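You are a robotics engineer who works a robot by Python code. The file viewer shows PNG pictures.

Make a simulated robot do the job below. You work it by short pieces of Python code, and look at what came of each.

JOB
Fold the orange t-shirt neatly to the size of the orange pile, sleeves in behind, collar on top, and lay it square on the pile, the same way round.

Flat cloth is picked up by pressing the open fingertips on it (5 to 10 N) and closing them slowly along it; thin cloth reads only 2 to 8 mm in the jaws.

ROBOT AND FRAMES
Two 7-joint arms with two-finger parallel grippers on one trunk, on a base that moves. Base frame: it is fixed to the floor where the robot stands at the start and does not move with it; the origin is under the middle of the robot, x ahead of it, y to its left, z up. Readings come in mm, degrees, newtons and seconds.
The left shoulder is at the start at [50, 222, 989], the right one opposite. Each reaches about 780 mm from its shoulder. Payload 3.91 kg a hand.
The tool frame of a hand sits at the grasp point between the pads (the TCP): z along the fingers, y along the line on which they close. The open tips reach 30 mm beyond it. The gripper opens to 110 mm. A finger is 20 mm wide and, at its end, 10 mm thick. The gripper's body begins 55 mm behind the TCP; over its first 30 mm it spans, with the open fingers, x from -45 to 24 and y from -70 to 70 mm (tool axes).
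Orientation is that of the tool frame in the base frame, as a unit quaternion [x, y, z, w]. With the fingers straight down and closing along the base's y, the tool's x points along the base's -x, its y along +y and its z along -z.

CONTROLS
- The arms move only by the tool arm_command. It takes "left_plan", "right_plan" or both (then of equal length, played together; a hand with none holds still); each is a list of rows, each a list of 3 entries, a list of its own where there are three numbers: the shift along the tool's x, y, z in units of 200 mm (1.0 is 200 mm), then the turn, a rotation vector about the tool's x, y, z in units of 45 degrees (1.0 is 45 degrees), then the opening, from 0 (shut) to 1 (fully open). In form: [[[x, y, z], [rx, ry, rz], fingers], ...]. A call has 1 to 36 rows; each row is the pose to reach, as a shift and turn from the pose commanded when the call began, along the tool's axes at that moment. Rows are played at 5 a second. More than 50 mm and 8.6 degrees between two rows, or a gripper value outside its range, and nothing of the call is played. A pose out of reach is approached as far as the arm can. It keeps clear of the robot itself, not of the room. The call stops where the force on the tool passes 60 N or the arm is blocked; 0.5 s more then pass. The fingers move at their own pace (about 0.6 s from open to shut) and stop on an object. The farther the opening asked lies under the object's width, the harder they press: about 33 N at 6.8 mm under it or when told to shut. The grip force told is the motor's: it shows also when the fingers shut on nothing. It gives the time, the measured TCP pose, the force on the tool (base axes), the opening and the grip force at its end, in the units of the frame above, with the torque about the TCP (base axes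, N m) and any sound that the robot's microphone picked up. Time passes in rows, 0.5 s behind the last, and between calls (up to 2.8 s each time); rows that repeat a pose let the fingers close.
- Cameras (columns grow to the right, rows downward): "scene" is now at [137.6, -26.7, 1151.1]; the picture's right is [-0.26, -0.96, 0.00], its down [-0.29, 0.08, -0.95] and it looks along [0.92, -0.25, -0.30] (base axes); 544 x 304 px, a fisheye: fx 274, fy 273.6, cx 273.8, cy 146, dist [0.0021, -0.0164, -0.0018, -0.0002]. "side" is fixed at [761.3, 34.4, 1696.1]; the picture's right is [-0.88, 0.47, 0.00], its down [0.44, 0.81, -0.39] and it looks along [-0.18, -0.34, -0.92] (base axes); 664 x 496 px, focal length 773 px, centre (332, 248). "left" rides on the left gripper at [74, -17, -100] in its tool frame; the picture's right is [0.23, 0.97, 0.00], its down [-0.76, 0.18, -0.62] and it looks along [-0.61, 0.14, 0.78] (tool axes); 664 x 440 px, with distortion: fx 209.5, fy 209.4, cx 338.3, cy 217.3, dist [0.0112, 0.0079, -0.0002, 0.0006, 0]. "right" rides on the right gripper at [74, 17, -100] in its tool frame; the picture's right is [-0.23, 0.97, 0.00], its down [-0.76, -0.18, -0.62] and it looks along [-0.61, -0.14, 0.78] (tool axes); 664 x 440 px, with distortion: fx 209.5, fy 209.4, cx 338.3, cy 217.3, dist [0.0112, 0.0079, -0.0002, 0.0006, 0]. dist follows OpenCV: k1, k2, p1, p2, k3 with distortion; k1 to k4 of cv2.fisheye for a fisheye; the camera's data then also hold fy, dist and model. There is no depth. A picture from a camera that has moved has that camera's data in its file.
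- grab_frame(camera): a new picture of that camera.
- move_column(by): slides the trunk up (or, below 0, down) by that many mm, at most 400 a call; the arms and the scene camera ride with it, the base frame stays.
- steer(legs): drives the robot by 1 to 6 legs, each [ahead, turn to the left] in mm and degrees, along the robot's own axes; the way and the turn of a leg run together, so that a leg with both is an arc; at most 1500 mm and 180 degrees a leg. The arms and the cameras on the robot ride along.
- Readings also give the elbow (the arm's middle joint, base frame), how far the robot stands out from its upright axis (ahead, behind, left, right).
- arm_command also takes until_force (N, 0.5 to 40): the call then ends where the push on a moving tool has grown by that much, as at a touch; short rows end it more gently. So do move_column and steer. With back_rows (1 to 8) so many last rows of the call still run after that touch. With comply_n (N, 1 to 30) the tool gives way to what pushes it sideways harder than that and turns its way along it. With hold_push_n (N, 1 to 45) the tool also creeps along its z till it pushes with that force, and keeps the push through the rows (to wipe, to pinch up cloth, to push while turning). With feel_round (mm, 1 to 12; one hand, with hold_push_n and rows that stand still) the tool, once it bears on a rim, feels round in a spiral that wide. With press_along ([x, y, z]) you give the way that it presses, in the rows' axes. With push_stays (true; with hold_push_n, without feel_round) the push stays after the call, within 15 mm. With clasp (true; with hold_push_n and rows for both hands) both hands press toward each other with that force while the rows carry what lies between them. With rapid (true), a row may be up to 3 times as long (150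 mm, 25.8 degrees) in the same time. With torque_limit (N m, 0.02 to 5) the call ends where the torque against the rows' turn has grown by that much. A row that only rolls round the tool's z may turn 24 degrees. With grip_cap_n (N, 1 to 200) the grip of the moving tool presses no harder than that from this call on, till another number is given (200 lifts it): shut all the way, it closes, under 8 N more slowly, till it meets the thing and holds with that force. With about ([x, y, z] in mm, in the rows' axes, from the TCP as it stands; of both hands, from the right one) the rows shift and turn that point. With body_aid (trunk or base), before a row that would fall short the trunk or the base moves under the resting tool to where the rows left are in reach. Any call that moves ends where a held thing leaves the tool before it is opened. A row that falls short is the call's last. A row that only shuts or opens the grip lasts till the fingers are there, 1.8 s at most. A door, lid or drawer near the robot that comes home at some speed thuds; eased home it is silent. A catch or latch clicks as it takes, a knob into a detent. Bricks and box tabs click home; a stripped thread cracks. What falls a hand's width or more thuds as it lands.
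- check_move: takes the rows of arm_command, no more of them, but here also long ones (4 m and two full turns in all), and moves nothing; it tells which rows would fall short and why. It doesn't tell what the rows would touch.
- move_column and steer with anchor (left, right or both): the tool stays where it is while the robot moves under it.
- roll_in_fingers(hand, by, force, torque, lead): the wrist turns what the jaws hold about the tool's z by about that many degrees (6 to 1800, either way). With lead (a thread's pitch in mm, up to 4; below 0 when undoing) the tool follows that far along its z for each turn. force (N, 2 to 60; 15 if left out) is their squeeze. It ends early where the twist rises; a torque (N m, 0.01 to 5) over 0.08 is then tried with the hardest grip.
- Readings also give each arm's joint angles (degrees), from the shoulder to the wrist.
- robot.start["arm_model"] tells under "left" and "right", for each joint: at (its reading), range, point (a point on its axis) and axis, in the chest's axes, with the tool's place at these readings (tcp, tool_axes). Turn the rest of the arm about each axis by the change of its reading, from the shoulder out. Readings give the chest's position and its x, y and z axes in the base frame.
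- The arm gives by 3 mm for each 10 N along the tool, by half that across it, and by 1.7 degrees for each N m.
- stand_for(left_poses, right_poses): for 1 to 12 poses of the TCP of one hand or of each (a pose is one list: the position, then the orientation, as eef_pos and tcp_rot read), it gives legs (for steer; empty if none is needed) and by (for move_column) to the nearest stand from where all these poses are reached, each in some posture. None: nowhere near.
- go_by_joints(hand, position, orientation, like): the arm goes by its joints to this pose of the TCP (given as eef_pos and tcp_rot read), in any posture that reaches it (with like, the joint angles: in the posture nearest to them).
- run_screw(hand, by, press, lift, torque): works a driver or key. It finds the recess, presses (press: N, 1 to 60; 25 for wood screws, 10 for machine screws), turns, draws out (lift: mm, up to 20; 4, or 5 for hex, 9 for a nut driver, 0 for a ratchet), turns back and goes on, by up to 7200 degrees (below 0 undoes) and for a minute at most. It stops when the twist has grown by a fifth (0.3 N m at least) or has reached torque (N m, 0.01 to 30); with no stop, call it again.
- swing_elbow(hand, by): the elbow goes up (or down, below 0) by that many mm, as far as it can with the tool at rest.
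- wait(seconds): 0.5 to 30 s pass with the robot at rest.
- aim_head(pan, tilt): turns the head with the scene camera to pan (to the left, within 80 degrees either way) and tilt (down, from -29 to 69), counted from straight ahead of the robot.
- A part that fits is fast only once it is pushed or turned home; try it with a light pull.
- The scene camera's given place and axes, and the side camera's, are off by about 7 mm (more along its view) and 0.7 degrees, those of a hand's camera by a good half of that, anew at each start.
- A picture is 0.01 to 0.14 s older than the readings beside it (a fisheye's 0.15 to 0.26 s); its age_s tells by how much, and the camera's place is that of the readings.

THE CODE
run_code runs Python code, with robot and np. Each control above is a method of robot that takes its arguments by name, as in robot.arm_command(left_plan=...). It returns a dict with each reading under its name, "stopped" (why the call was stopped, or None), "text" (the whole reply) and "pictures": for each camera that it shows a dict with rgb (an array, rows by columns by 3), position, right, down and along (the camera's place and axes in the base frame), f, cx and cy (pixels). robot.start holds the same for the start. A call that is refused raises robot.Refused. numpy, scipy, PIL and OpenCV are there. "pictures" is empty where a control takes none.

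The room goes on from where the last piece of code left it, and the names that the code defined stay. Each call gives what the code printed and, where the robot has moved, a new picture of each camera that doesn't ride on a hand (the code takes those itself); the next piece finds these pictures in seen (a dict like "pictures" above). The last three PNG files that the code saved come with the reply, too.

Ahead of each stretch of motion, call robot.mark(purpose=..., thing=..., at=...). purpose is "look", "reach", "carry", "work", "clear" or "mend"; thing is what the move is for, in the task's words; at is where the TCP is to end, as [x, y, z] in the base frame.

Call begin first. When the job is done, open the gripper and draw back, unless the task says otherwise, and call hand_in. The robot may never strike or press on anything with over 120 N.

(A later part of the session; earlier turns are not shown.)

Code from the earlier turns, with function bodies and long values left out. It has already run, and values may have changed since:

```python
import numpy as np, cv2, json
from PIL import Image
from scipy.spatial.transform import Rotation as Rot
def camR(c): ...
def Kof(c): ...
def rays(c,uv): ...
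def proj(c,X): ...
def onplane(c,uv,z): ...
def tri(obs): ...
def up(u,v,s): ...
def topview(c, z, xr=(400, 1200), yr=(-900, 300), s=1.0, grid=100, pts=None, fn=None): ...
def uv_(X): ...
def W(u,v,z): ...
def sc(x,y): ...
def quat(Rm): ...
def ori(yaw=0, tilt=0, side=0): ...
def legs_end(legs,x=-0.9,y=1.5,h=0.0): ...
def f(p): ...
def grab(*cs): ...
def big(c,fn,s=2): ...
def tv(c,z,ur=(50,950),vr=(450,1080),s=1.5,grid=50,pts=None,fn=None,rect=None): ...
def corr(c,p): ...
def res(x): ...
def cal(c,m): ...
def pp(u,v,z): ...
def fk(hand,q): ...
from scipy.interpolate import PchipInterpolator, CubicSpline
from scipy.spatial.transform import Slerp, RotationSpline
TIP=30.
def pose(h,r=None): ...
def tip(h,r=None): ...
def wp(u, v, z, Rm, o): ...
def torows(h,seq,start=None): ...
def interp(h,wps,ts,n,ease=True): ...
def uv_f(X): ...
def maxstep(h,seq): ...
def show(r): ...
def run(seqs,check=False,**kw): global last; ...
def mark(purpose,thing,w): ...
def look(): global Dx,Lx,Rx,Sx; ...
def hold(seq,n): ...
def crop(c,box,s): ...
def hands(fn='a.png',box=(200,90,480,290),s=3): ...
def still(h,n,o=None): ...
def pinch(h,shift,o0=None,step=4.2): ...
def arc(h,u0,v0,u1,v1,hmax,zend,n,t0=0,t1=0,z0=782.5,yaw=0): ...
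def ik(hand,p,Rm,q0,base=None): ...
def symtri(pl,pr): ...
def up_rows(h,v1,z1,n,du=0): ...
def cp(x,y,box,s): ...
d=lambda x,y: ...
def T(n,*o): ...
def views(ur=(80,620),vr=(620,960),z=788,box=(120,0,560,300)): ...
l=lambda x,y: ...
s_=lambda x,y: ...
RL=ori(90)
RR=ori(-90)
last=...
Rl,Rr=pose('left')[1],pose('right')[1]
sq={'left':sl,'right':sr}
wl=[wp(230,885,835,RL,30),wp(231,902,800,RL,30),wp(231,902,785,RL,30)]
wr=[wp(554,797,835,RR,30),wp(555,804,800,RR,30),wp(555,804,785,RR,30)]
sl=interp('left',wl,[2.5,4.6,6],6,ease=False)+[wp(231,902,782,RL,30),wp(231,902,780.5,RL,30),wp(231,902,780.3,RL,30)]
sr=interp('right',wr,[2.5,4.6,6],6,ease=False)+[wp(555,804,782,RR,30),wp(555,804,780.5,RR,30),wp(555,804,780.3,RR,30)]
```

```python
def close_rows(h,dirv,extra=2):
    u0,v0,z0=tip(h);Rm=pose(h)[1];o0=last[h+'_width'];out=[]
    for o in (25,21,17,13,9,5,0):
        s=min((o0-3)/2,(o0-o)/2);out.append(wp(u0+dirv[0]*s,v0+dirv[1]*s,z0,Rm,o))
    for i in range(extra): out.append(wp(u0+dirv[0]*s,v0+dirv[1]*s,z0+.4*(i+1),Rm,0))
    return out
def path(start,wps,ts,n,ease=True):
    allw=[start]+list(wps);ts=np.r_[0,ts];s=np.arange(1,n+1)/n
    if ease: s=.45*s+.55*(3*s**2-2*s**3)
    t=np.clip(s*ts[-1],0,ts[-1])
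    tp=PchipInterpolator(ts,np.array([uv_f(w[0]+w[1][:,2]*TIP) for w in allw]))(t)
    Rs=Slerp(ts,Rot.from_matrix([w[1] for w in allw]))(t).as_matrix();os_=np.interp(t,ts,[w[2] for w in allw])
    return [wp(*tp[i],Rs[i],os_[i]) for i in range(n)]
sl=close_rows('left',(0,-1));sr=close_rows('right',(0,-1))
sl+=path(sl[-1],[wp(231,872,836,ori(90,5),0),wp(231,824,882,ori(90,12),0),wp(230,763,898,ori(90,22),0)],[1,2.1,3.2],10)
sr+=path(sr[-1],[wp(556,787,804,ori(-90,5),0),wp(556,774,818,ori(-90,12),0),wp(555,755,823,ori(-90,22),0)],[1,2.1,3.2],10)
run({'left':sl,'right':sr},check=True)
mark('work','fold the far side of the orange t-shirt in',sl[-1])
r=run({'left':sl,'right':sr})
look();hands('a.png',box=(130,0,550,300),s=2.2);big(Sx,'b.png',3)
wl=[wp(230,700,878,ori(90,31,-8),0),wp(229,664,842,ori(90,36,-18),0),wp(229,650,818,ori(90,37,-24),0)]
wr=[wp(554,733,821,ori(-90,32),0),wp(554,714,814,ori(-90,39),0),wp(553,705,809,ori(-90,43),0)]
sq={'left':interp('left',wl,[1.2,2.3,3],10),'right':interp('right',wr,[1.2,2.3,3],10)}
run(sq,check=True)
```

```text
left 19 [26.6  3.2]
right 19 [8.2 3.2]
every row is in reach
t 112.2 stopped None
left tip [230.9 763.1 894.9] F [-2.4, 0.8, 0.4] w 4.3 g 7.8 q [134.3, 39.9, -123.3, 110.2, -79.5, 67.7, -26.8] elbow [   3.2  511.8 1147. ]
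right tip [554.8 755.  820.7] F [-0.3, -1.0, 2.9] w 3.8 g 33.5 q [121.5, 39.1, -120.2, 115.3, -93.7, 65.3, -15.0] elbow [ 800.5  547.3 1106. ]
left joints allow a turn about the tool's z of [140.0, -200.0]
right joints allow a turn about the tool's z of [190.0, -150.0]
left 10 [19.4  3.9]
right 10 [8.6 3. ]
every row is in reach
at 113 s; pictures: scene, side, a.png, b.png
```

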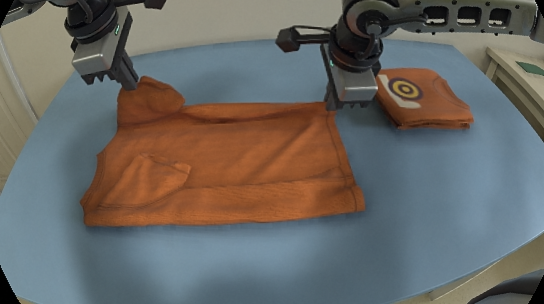

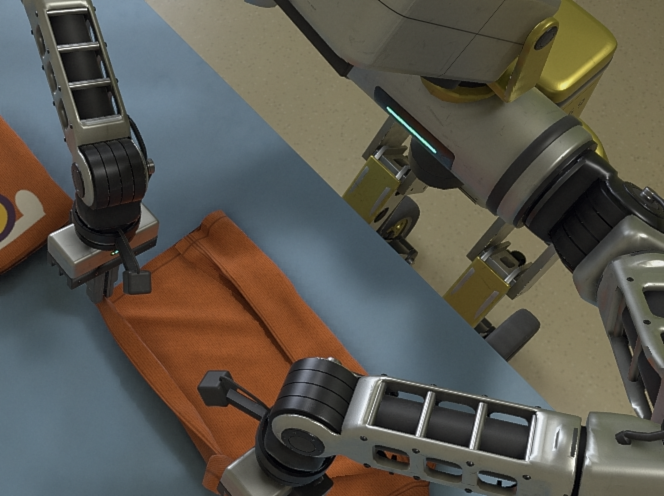

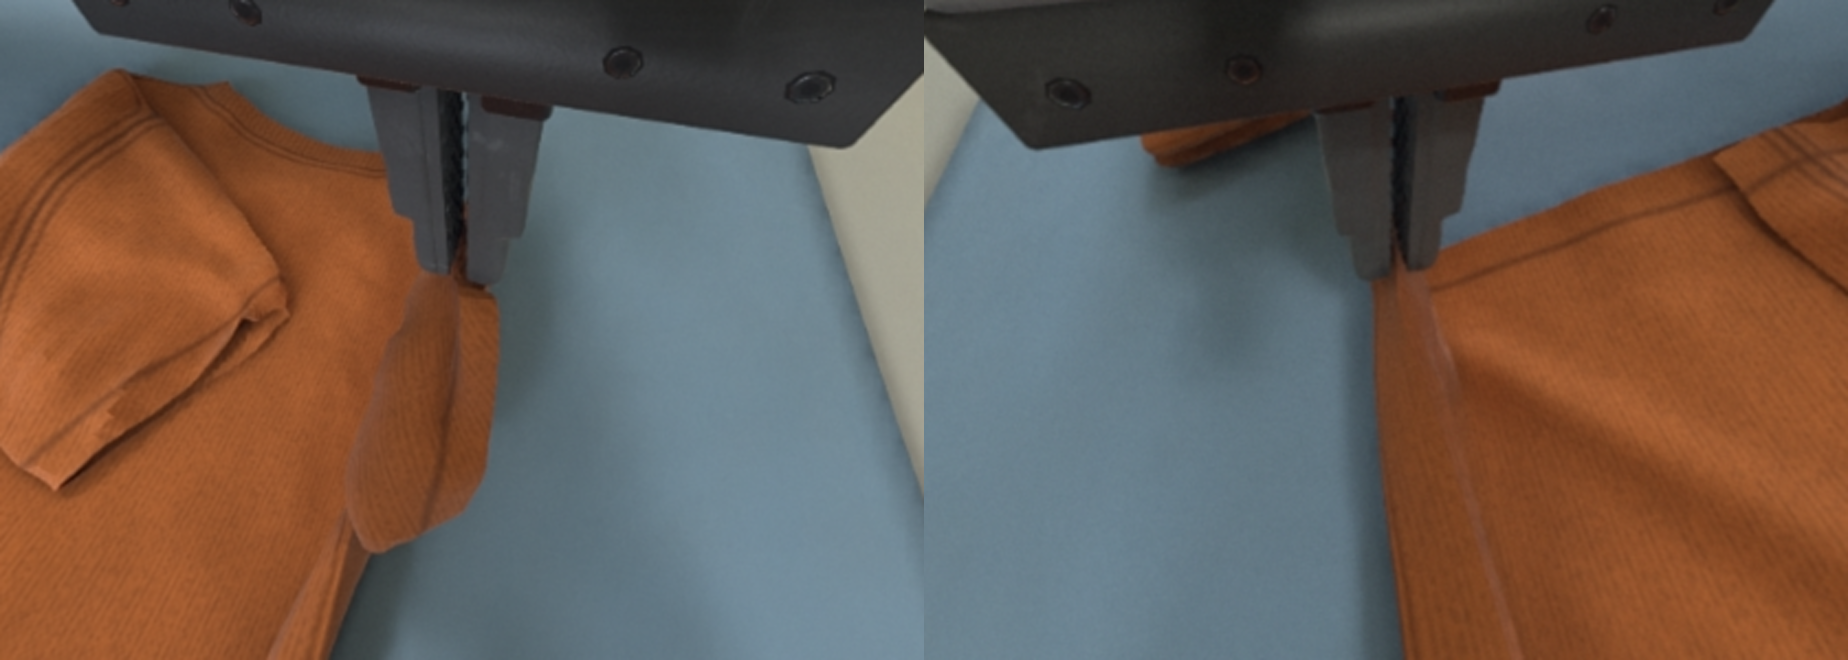

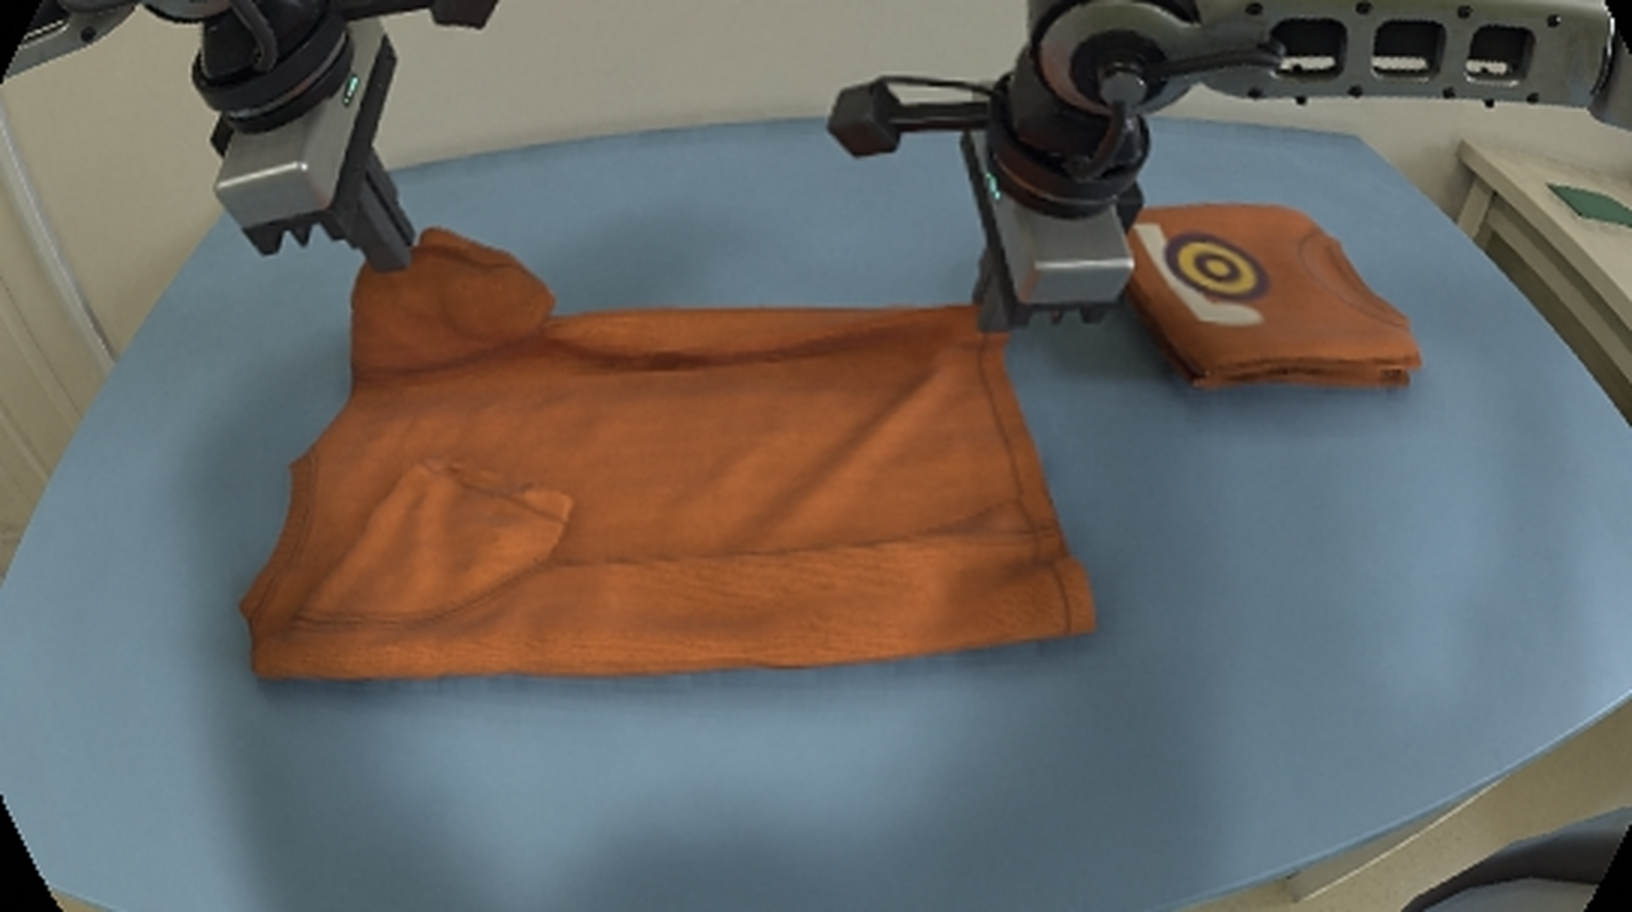

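```python
wl=[wp(230,712,880,ori(90,32,-6),0),wp(229,682,848,ori(90,40,-17),0),wp(229,670,826,ori(90,43,-25),0)]
wr=[wp(555,742,822,ori(-90,32),0),wp(554,731,817,ori(-90,42),0),wp(554,726,812,ori(-90,48),0)]
sq={'left':interp('left',wl,[1.2,2.3,3],10),'right':interp('right',wr,[1.2,2.3,3],10)}
run(sq,check=True)
```

```text
left 10 [17.4  4.7]
right 10 [6.2 3.4]
every row is in reach
at 113 s; pictures: scene, side
```

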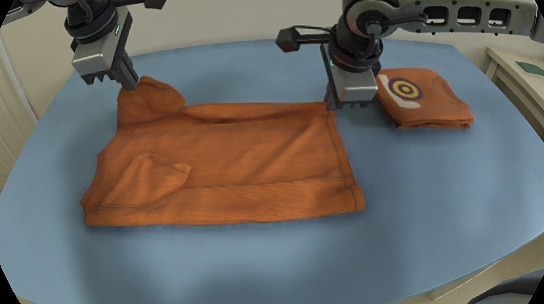

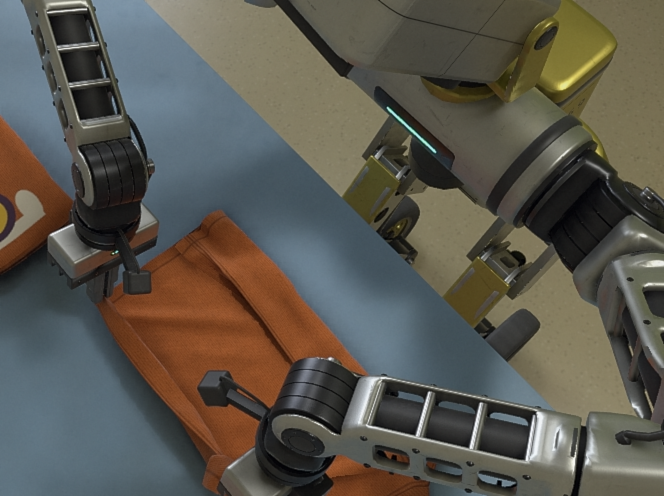

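```python
def lowest(h,w):
    p,Rm,o=w;sy=-17 if h=='left' else 17
    B=np.array([[x,y,z] for x in (-45,28) for y in (-72,72) for z in (-55,-125)],float)
    b=(p+B@Rm.T);c=p+Rm@np.array([74,sy,-100.])
    return np.round(uv_f(b[np.argmin(b[:,2])])),np.round(uv_f(c)-[0,0,25])
print(lowest('left',wl[-1]),lowest('right',wr[-1]))
if min(lowest('left',wl[-1])[0][2],lowest('left',wl[-1])[1][2],lowest('right',wr[-1])[0][2])>808:
    mark('work','fold the far side of the orange t-shirt in',wl[-1])
    run(sq)
    views(vr=(520,860))
```

```text
(array([260., 559., 826.]), array([341., 594., 866.])) (array([599., 615., 815.]), array([480., 641., 887.]))
t 116.1 stopped None
left tip [229.2 670.9 825.7] F [-4.3, 0.9, -0.9] w 4.2 g 7.2 q [129.5, 23.0, -130.2, 143.9, -118.5, 85.6, 19.9] elbow [  79.7  557.6 1158. ]
right tip [553.7 726.2 812.2] F [0.1, -0.9, 3.3] w 3.7 g 32.9 q [118.0, 41.5, -127.2, 139.5, -140.6, 73.1, 22.0] elbow [ 811.9  547.7 1089. ]
left joints allow a turn about the tool's z of [200.0, -170.0]
right joints allow a turn about the tool's z of [200.0, -210.0]
at 117 s; pictures: scene, side, a.png, b.png, c.png
```

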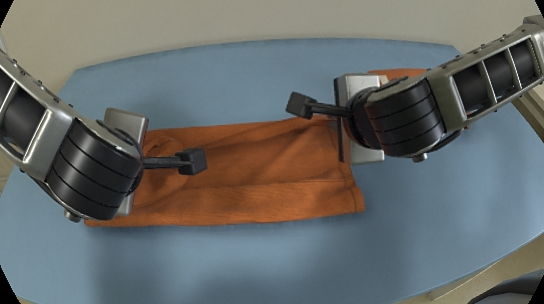

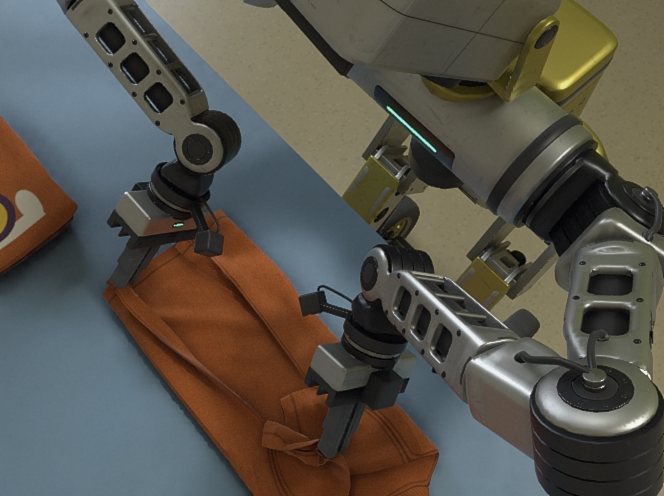

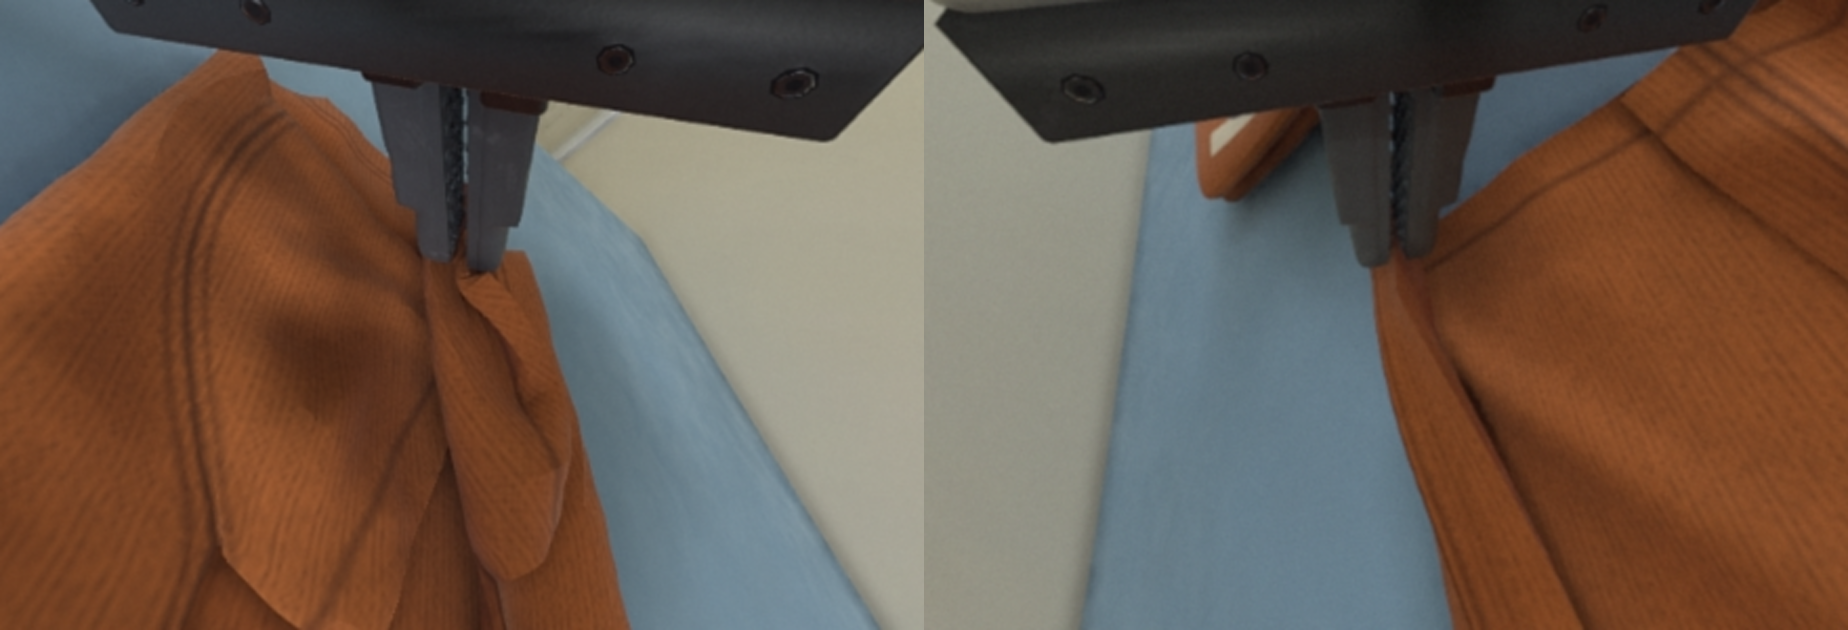

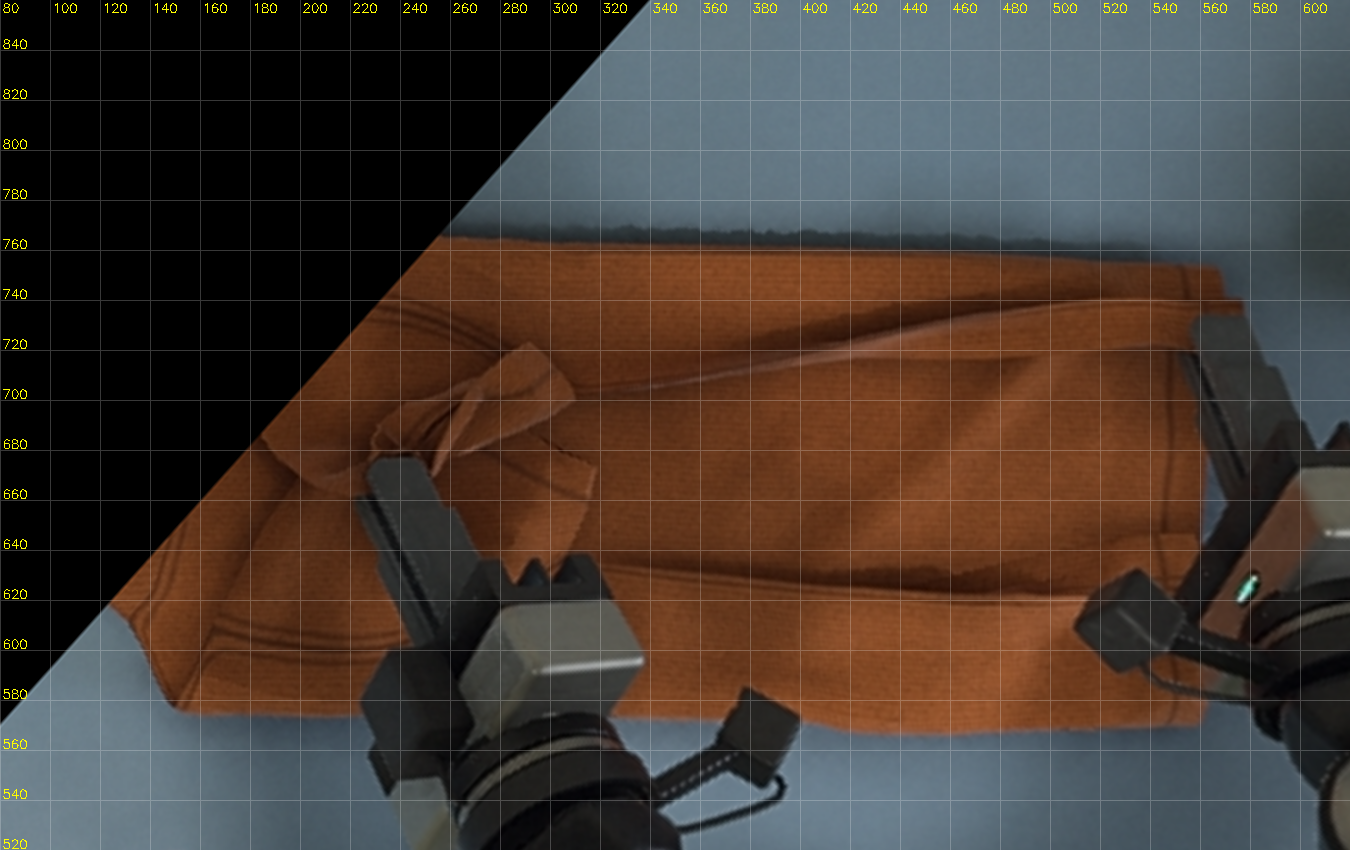

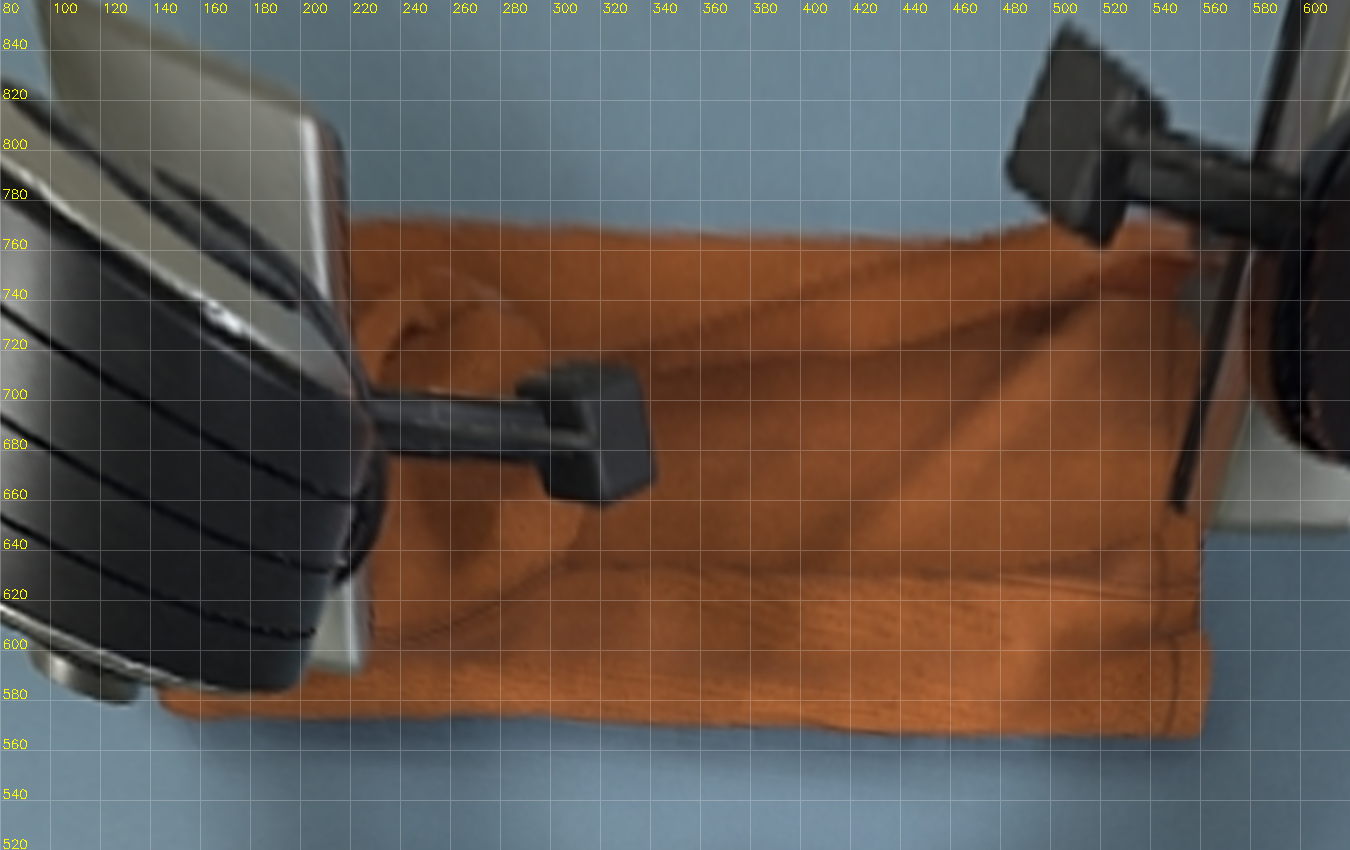

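```python
Rl=ori(90,42,-29);Rr=ori(-90,48)
sl=[wp(229,666,823,ori(90,43,-27),0),wp(229,662,819,Rl,0),wp(229,660,817,Rl,0),wp(229,659,818,Rl,12),wp(230,657,820,Rl,22),wp(232,653,826,ori(90,39,-28),22)]
sr=[wp(554,721,811,Rr,0),wp(553,716,809,Rr,0),wp(553,713,808,Rr,0),wp(553,712,809,Rr,12),wp(553,710,811,Rr,22),wp(553,704,816,ori(-90,45),22)]
for (dv,z,t,s) in [(-10,838,33,-24),(-20,853,27,-19),(-24,872,20,-15),(-20,892,13,-10),(-8,908,6,-5),(8,915,0,0)]:
    sl.append(wp(232,653+dv,z,ori(90,t,s),24));sr.append(wp(553,704+dv*1.4-8,z-6,ori(-90,t*45/39),24))
sq={'left':sl,'right':sr}
run(sq,check=True);print(lowest('left',sl[2]),lowest('right',sr[2]))
```

```text
left 12 [23.2  8.6]
right 12 [27.   8.1]
every row is in reach
(array([261., 550., 817.]), array([346., 586., 851.])) (array([598., 602., 811.]), array([479., 628., 883.]))
at 120 s; pictures: scene, side
```

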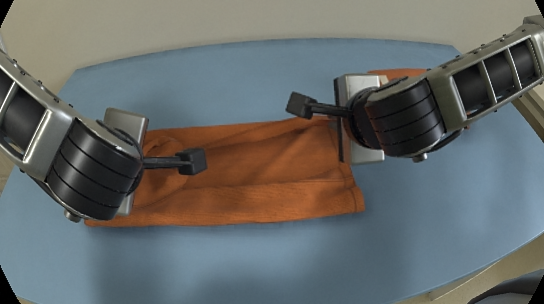

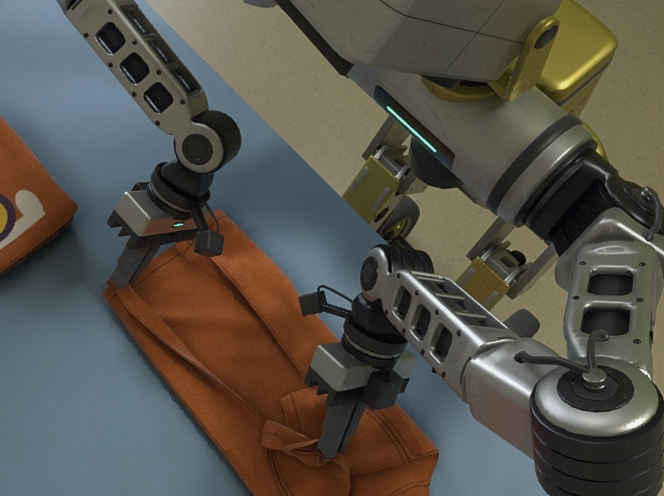

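```python
sl=sl[:6];sr=sr[:6]
for (dv,z,t,s) in [(-10,838,33.5,-24),(-20,853,28,-20),(-24,872,22,-16),(-20,892,16,-12),(-8,908,10,-8),(6,917,5,-4),(18,920,0,0)]:
    sl.append(wp(232,653+dv,z,ori(90,t,s),24));sr.append(wp(553,704+dv*1.4-8,z-6,ori(-90,t*45/39),24))
sq={'left':sl,'right':sr}
print(maxstep('left',sl),maxstep('right',sr))
mark('work','lay down the far side of the orange t-shirt and let go',sl[-1])
run(sq)
views(vr=(520,860))
```

```text
(np.float64(22.82570377726735), np.float64(7.2100883838894525)) (np.float64(26.70230642867689), np.float64(6.923076923076925))
t 123.2 stopped None
left tip [231.  669.9 920.2] F [-0.5, 0.0, -0.8] w 22.4 g 0.1 q [131.3, 43.6, -111.4, 109.1, -59.6, 89.0, -30.7] elbow [  -9.6  509.7 1134. ]
right tip [552.6 720.8 914.5] F [-0.2, -1.7, 1.2] w 22.2 g 0.1 q [125.8, 34.9, -110.5, 96.5, -61.2, 88.8, -34.4] elbow [ 780.9  546.8 1132. ]
left joints allow a turn about the tool's z of [150.0, -220.0]
right joints allow a turn about the tool's z of [220.0, -140.0]
at 123 s; pictures: scene, side, a.png, b.png, c.png
```

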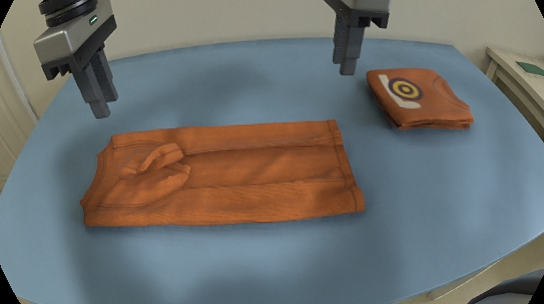

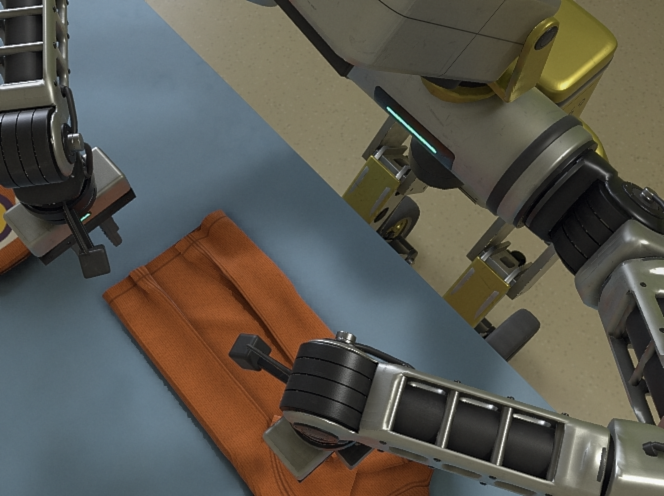

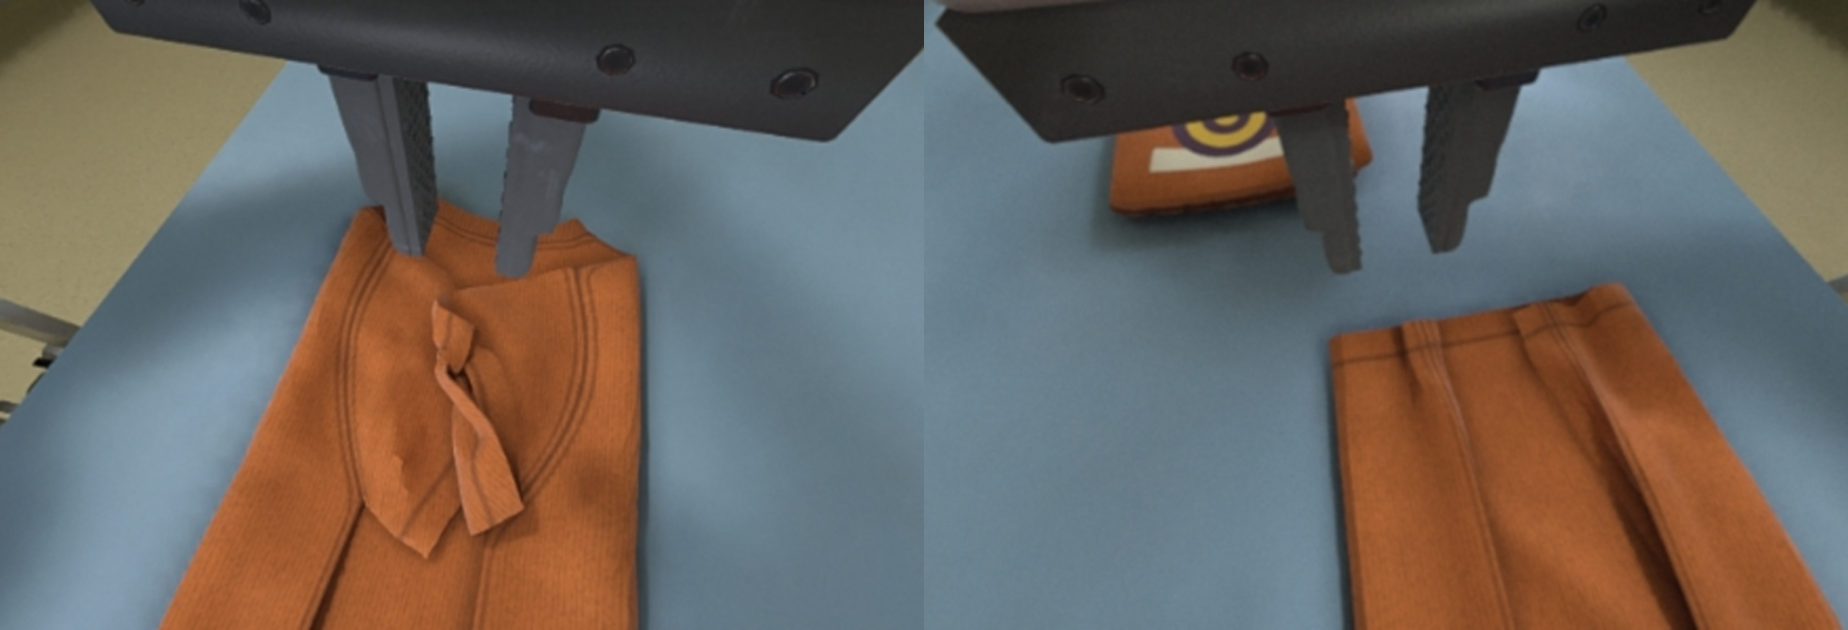

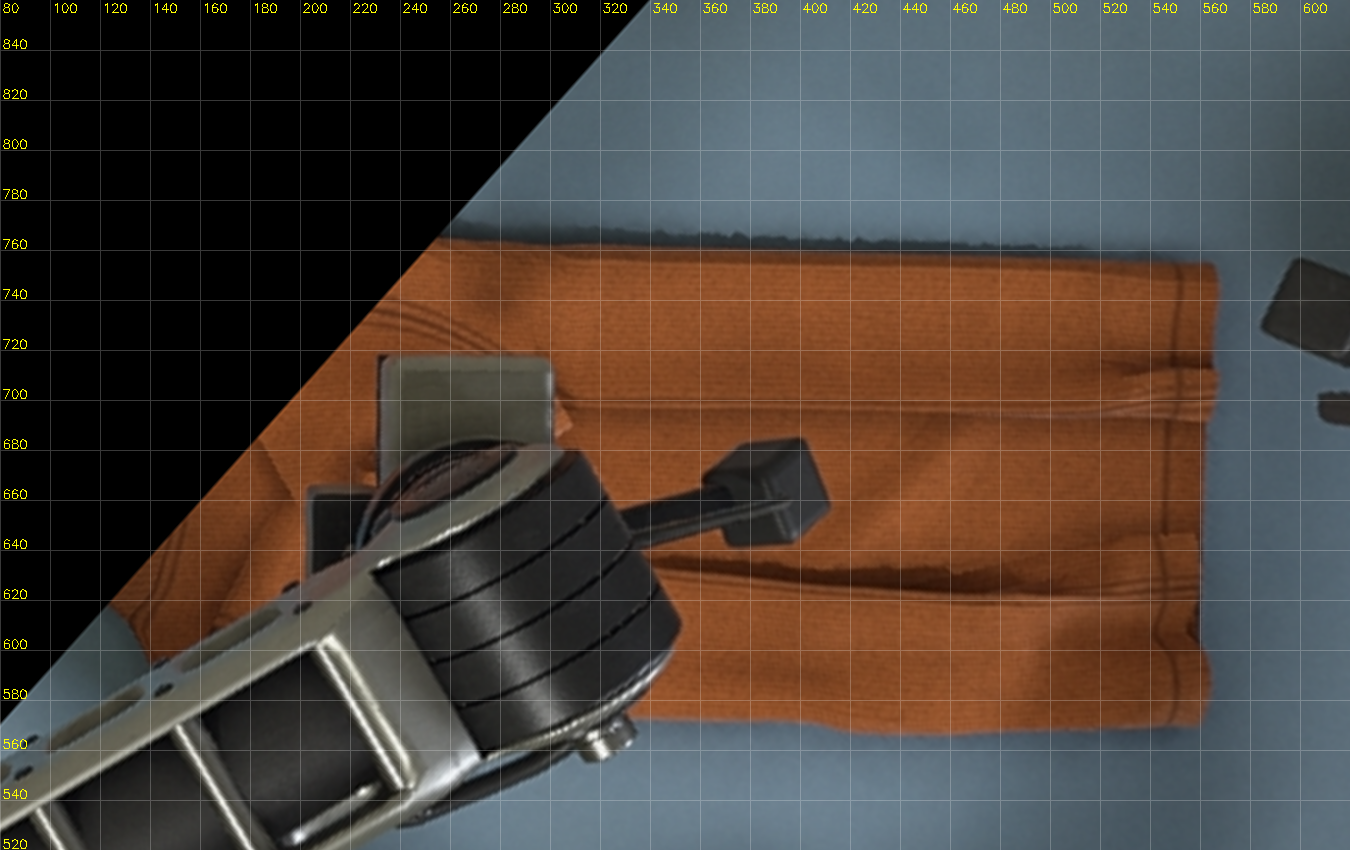

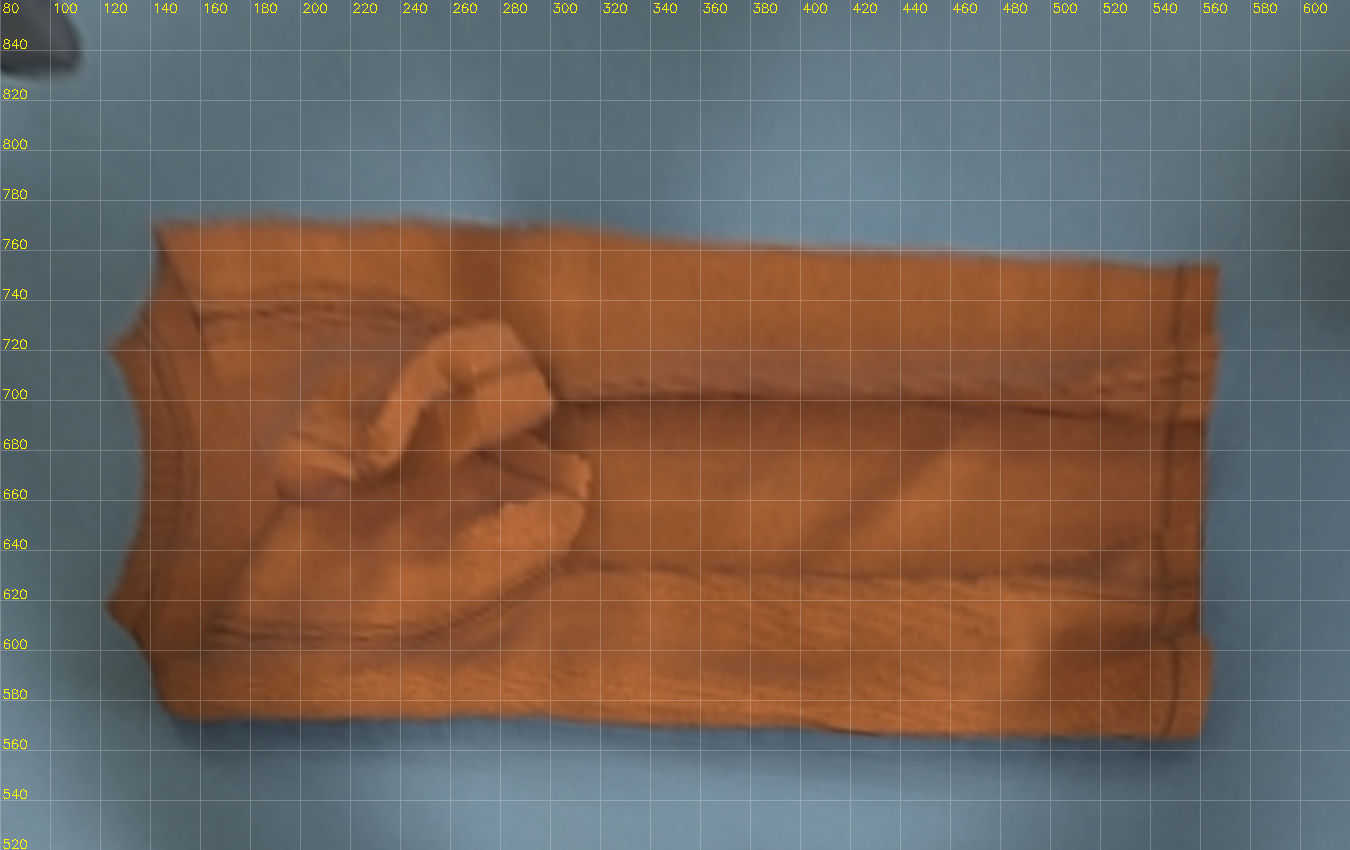

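```python
Image.fromarray(crop(Lx,(290,20,400,180),7)).save('a.png')
Image.fromarray(crop(Sx,(110,130,200,190),14)).save('c.png')
tv(Lx,805,ur=(170,330),vr=(620,760),s=6,grid=10,fn='b.png')
```

```text
at 123 s; pictures: a.png, c.png, b.png
```

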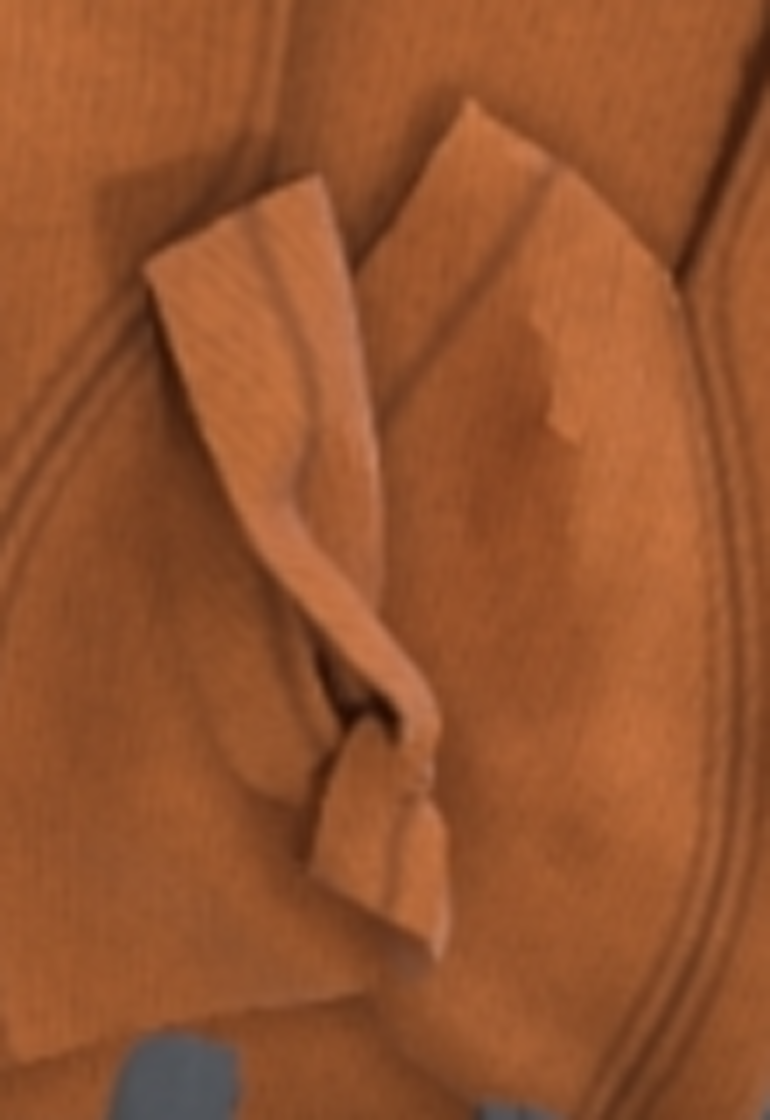

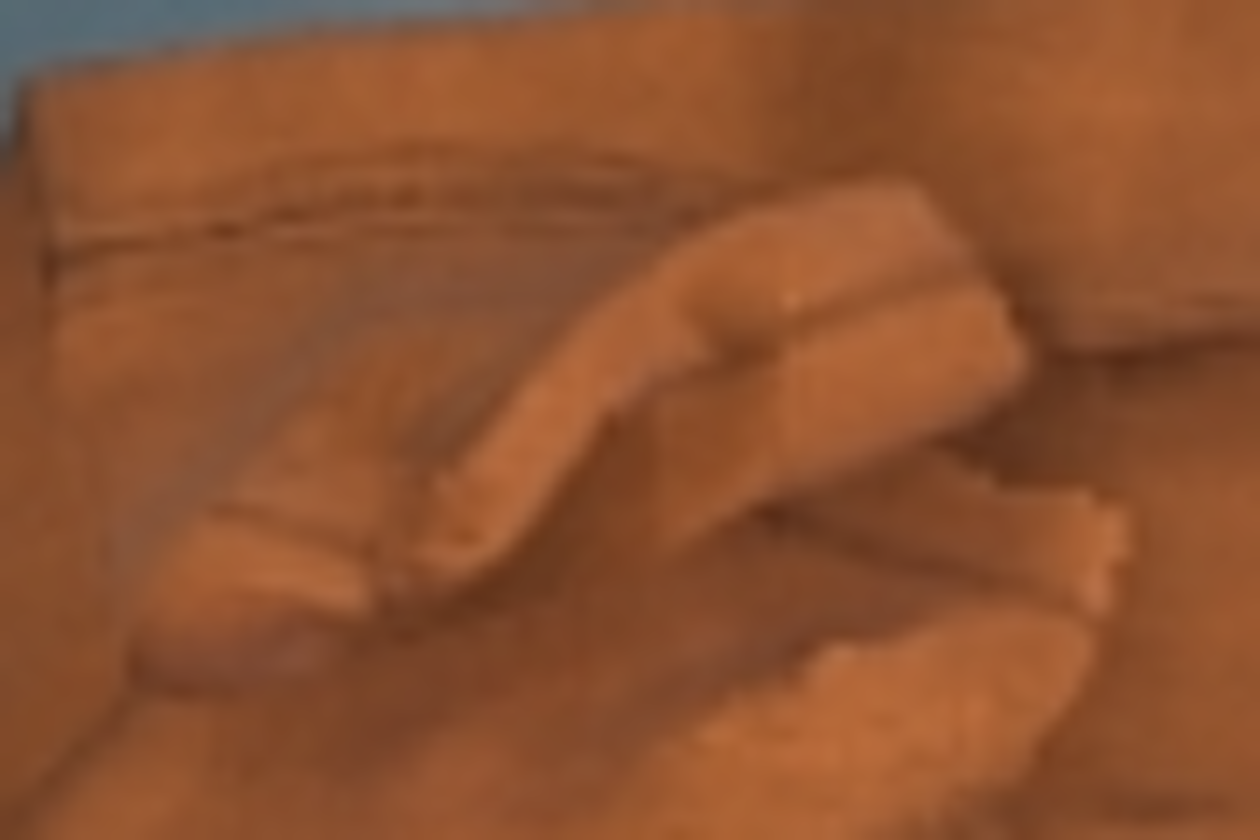

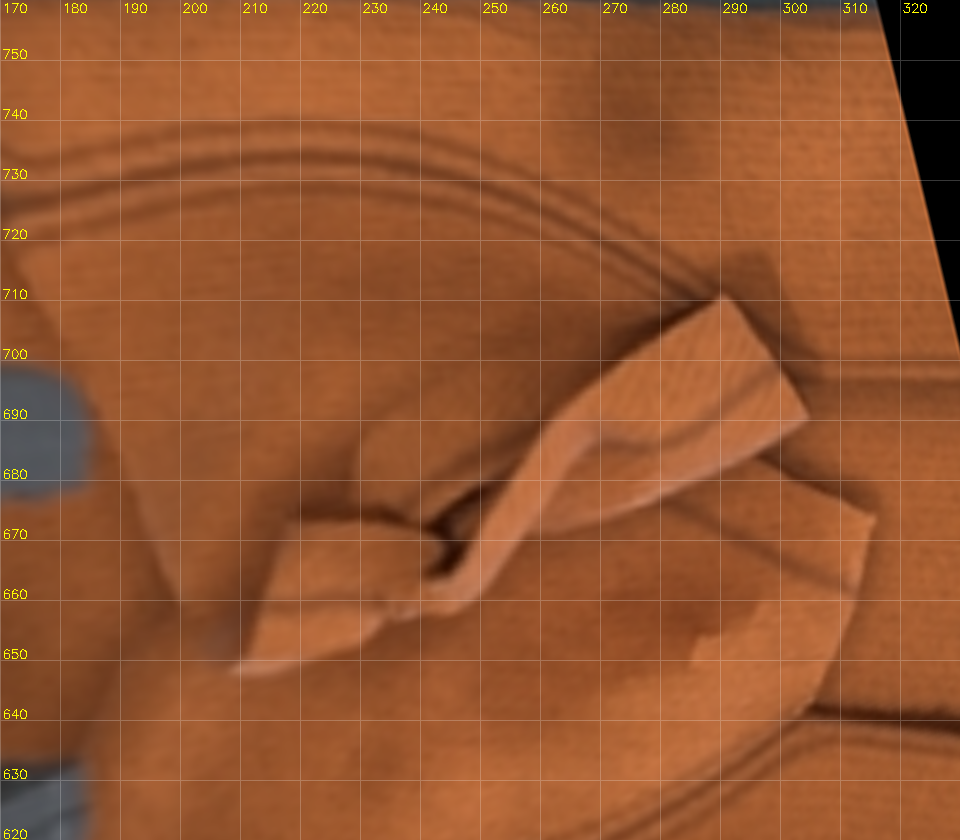

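```python
l=lambda x,y:(Lx,cp(x,y,(290,20),7));s_=lambda x,y:(Sx,cp(x,y,(110,130),14))
T('cuff corner',l(145,268),s_(912,182))
T('stitch end',l(250,205),s_(980,280))
T('bend end',l(320,175),s_(1028,365))
T('hump',l(295,510),s_(700,320))
T('crease',l(435,730),s_(480,570))
T('tip stitch',l(385,915),s_(210,512))
T('tip crease',l(412,795),s_(375,570))
T('near cuff corner',l(472,100),s_(1125,500))
T('near stitch end',l(555,168),s_(1100,615))
T('far shoulder seam',(Lx,proj(Lx,W(171,723,805))[0]),s_(55,265))
```

```text
cuff corner [290.8 710.5 807.2] [0.1, 0.1]
stitch end [299.7 698.4 802.5] [0.2, 0.2]
bend end [304.8 690.3 796.4] [0.1, 0.1]
hump [270.  686.1 812.7] [0.6, 0.6]
crease [245.3 658.7 805.3] [1.0, 1.0]
tip stitch [217.6 659.9 817. ] [0.7, 0.7]
tip crease [233.8 659.3 806.1] [0.4, 0.4]
near cuff corner [316.7 672.6 792.2] [0.1, 0.1]
near stitch end [313.5 659.6 788.2] [0.6, 0.6]
far shoulder seam [165.4 724.5 794.7] [0.1, 0.1]
at 123 s; pictures: none, as the robot has not moved
```

```python
Rs=ori(203)
wl=[wp(234,700,865,ori(160),50),wp(236,712,826,ori(200),56),wp(236,711,808,Rs,56),wp(238,706,803.5,Rs,56),wp(250,677,803.5,Rs,56),wp(257,661,802.5,Rs,56)]
sl=interp('left',wl,[9,14.2,16,17,21,23],23,ease=False)
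run({'left':sl},check=True)
mark('work','tip the far cuff of the orange t-shirt flat',wl[-1])
run({'left':sl})
look();Image.fromarray(crop(Lx,(180,40,500,290),4)).save('a.png');tv(Sx,790,ur=(80,620),vr=(520,860),s=2.5,grid=20,fn='c.png')
```

```text
left 23 [10.2  7.8]
every row is in reach
t 128.3 stopped None
left tip [257.  662.2 802.2] F [-1.5, 1.1, 0.3] w 53.4 g 0.0 q [125.8, 36.8, -125.2, 117.7, -69.7, 68.0, 91.1] elbow [  16.4  541.6 1125. ]
right tip [552.9 721.  914.3] F [0.0, 0.0, 1.1] w 22.2 g 0.1 q [125.9, 35.0, -110.6, 96.7, -61.4, 88.6, -34.2] elbow [ 781.6  545.6 1132. ]
left joints allow a turn about the tool's z of [260.0, -90.0]
at 129 s; pictures: scene, side, a.png, c.png
```

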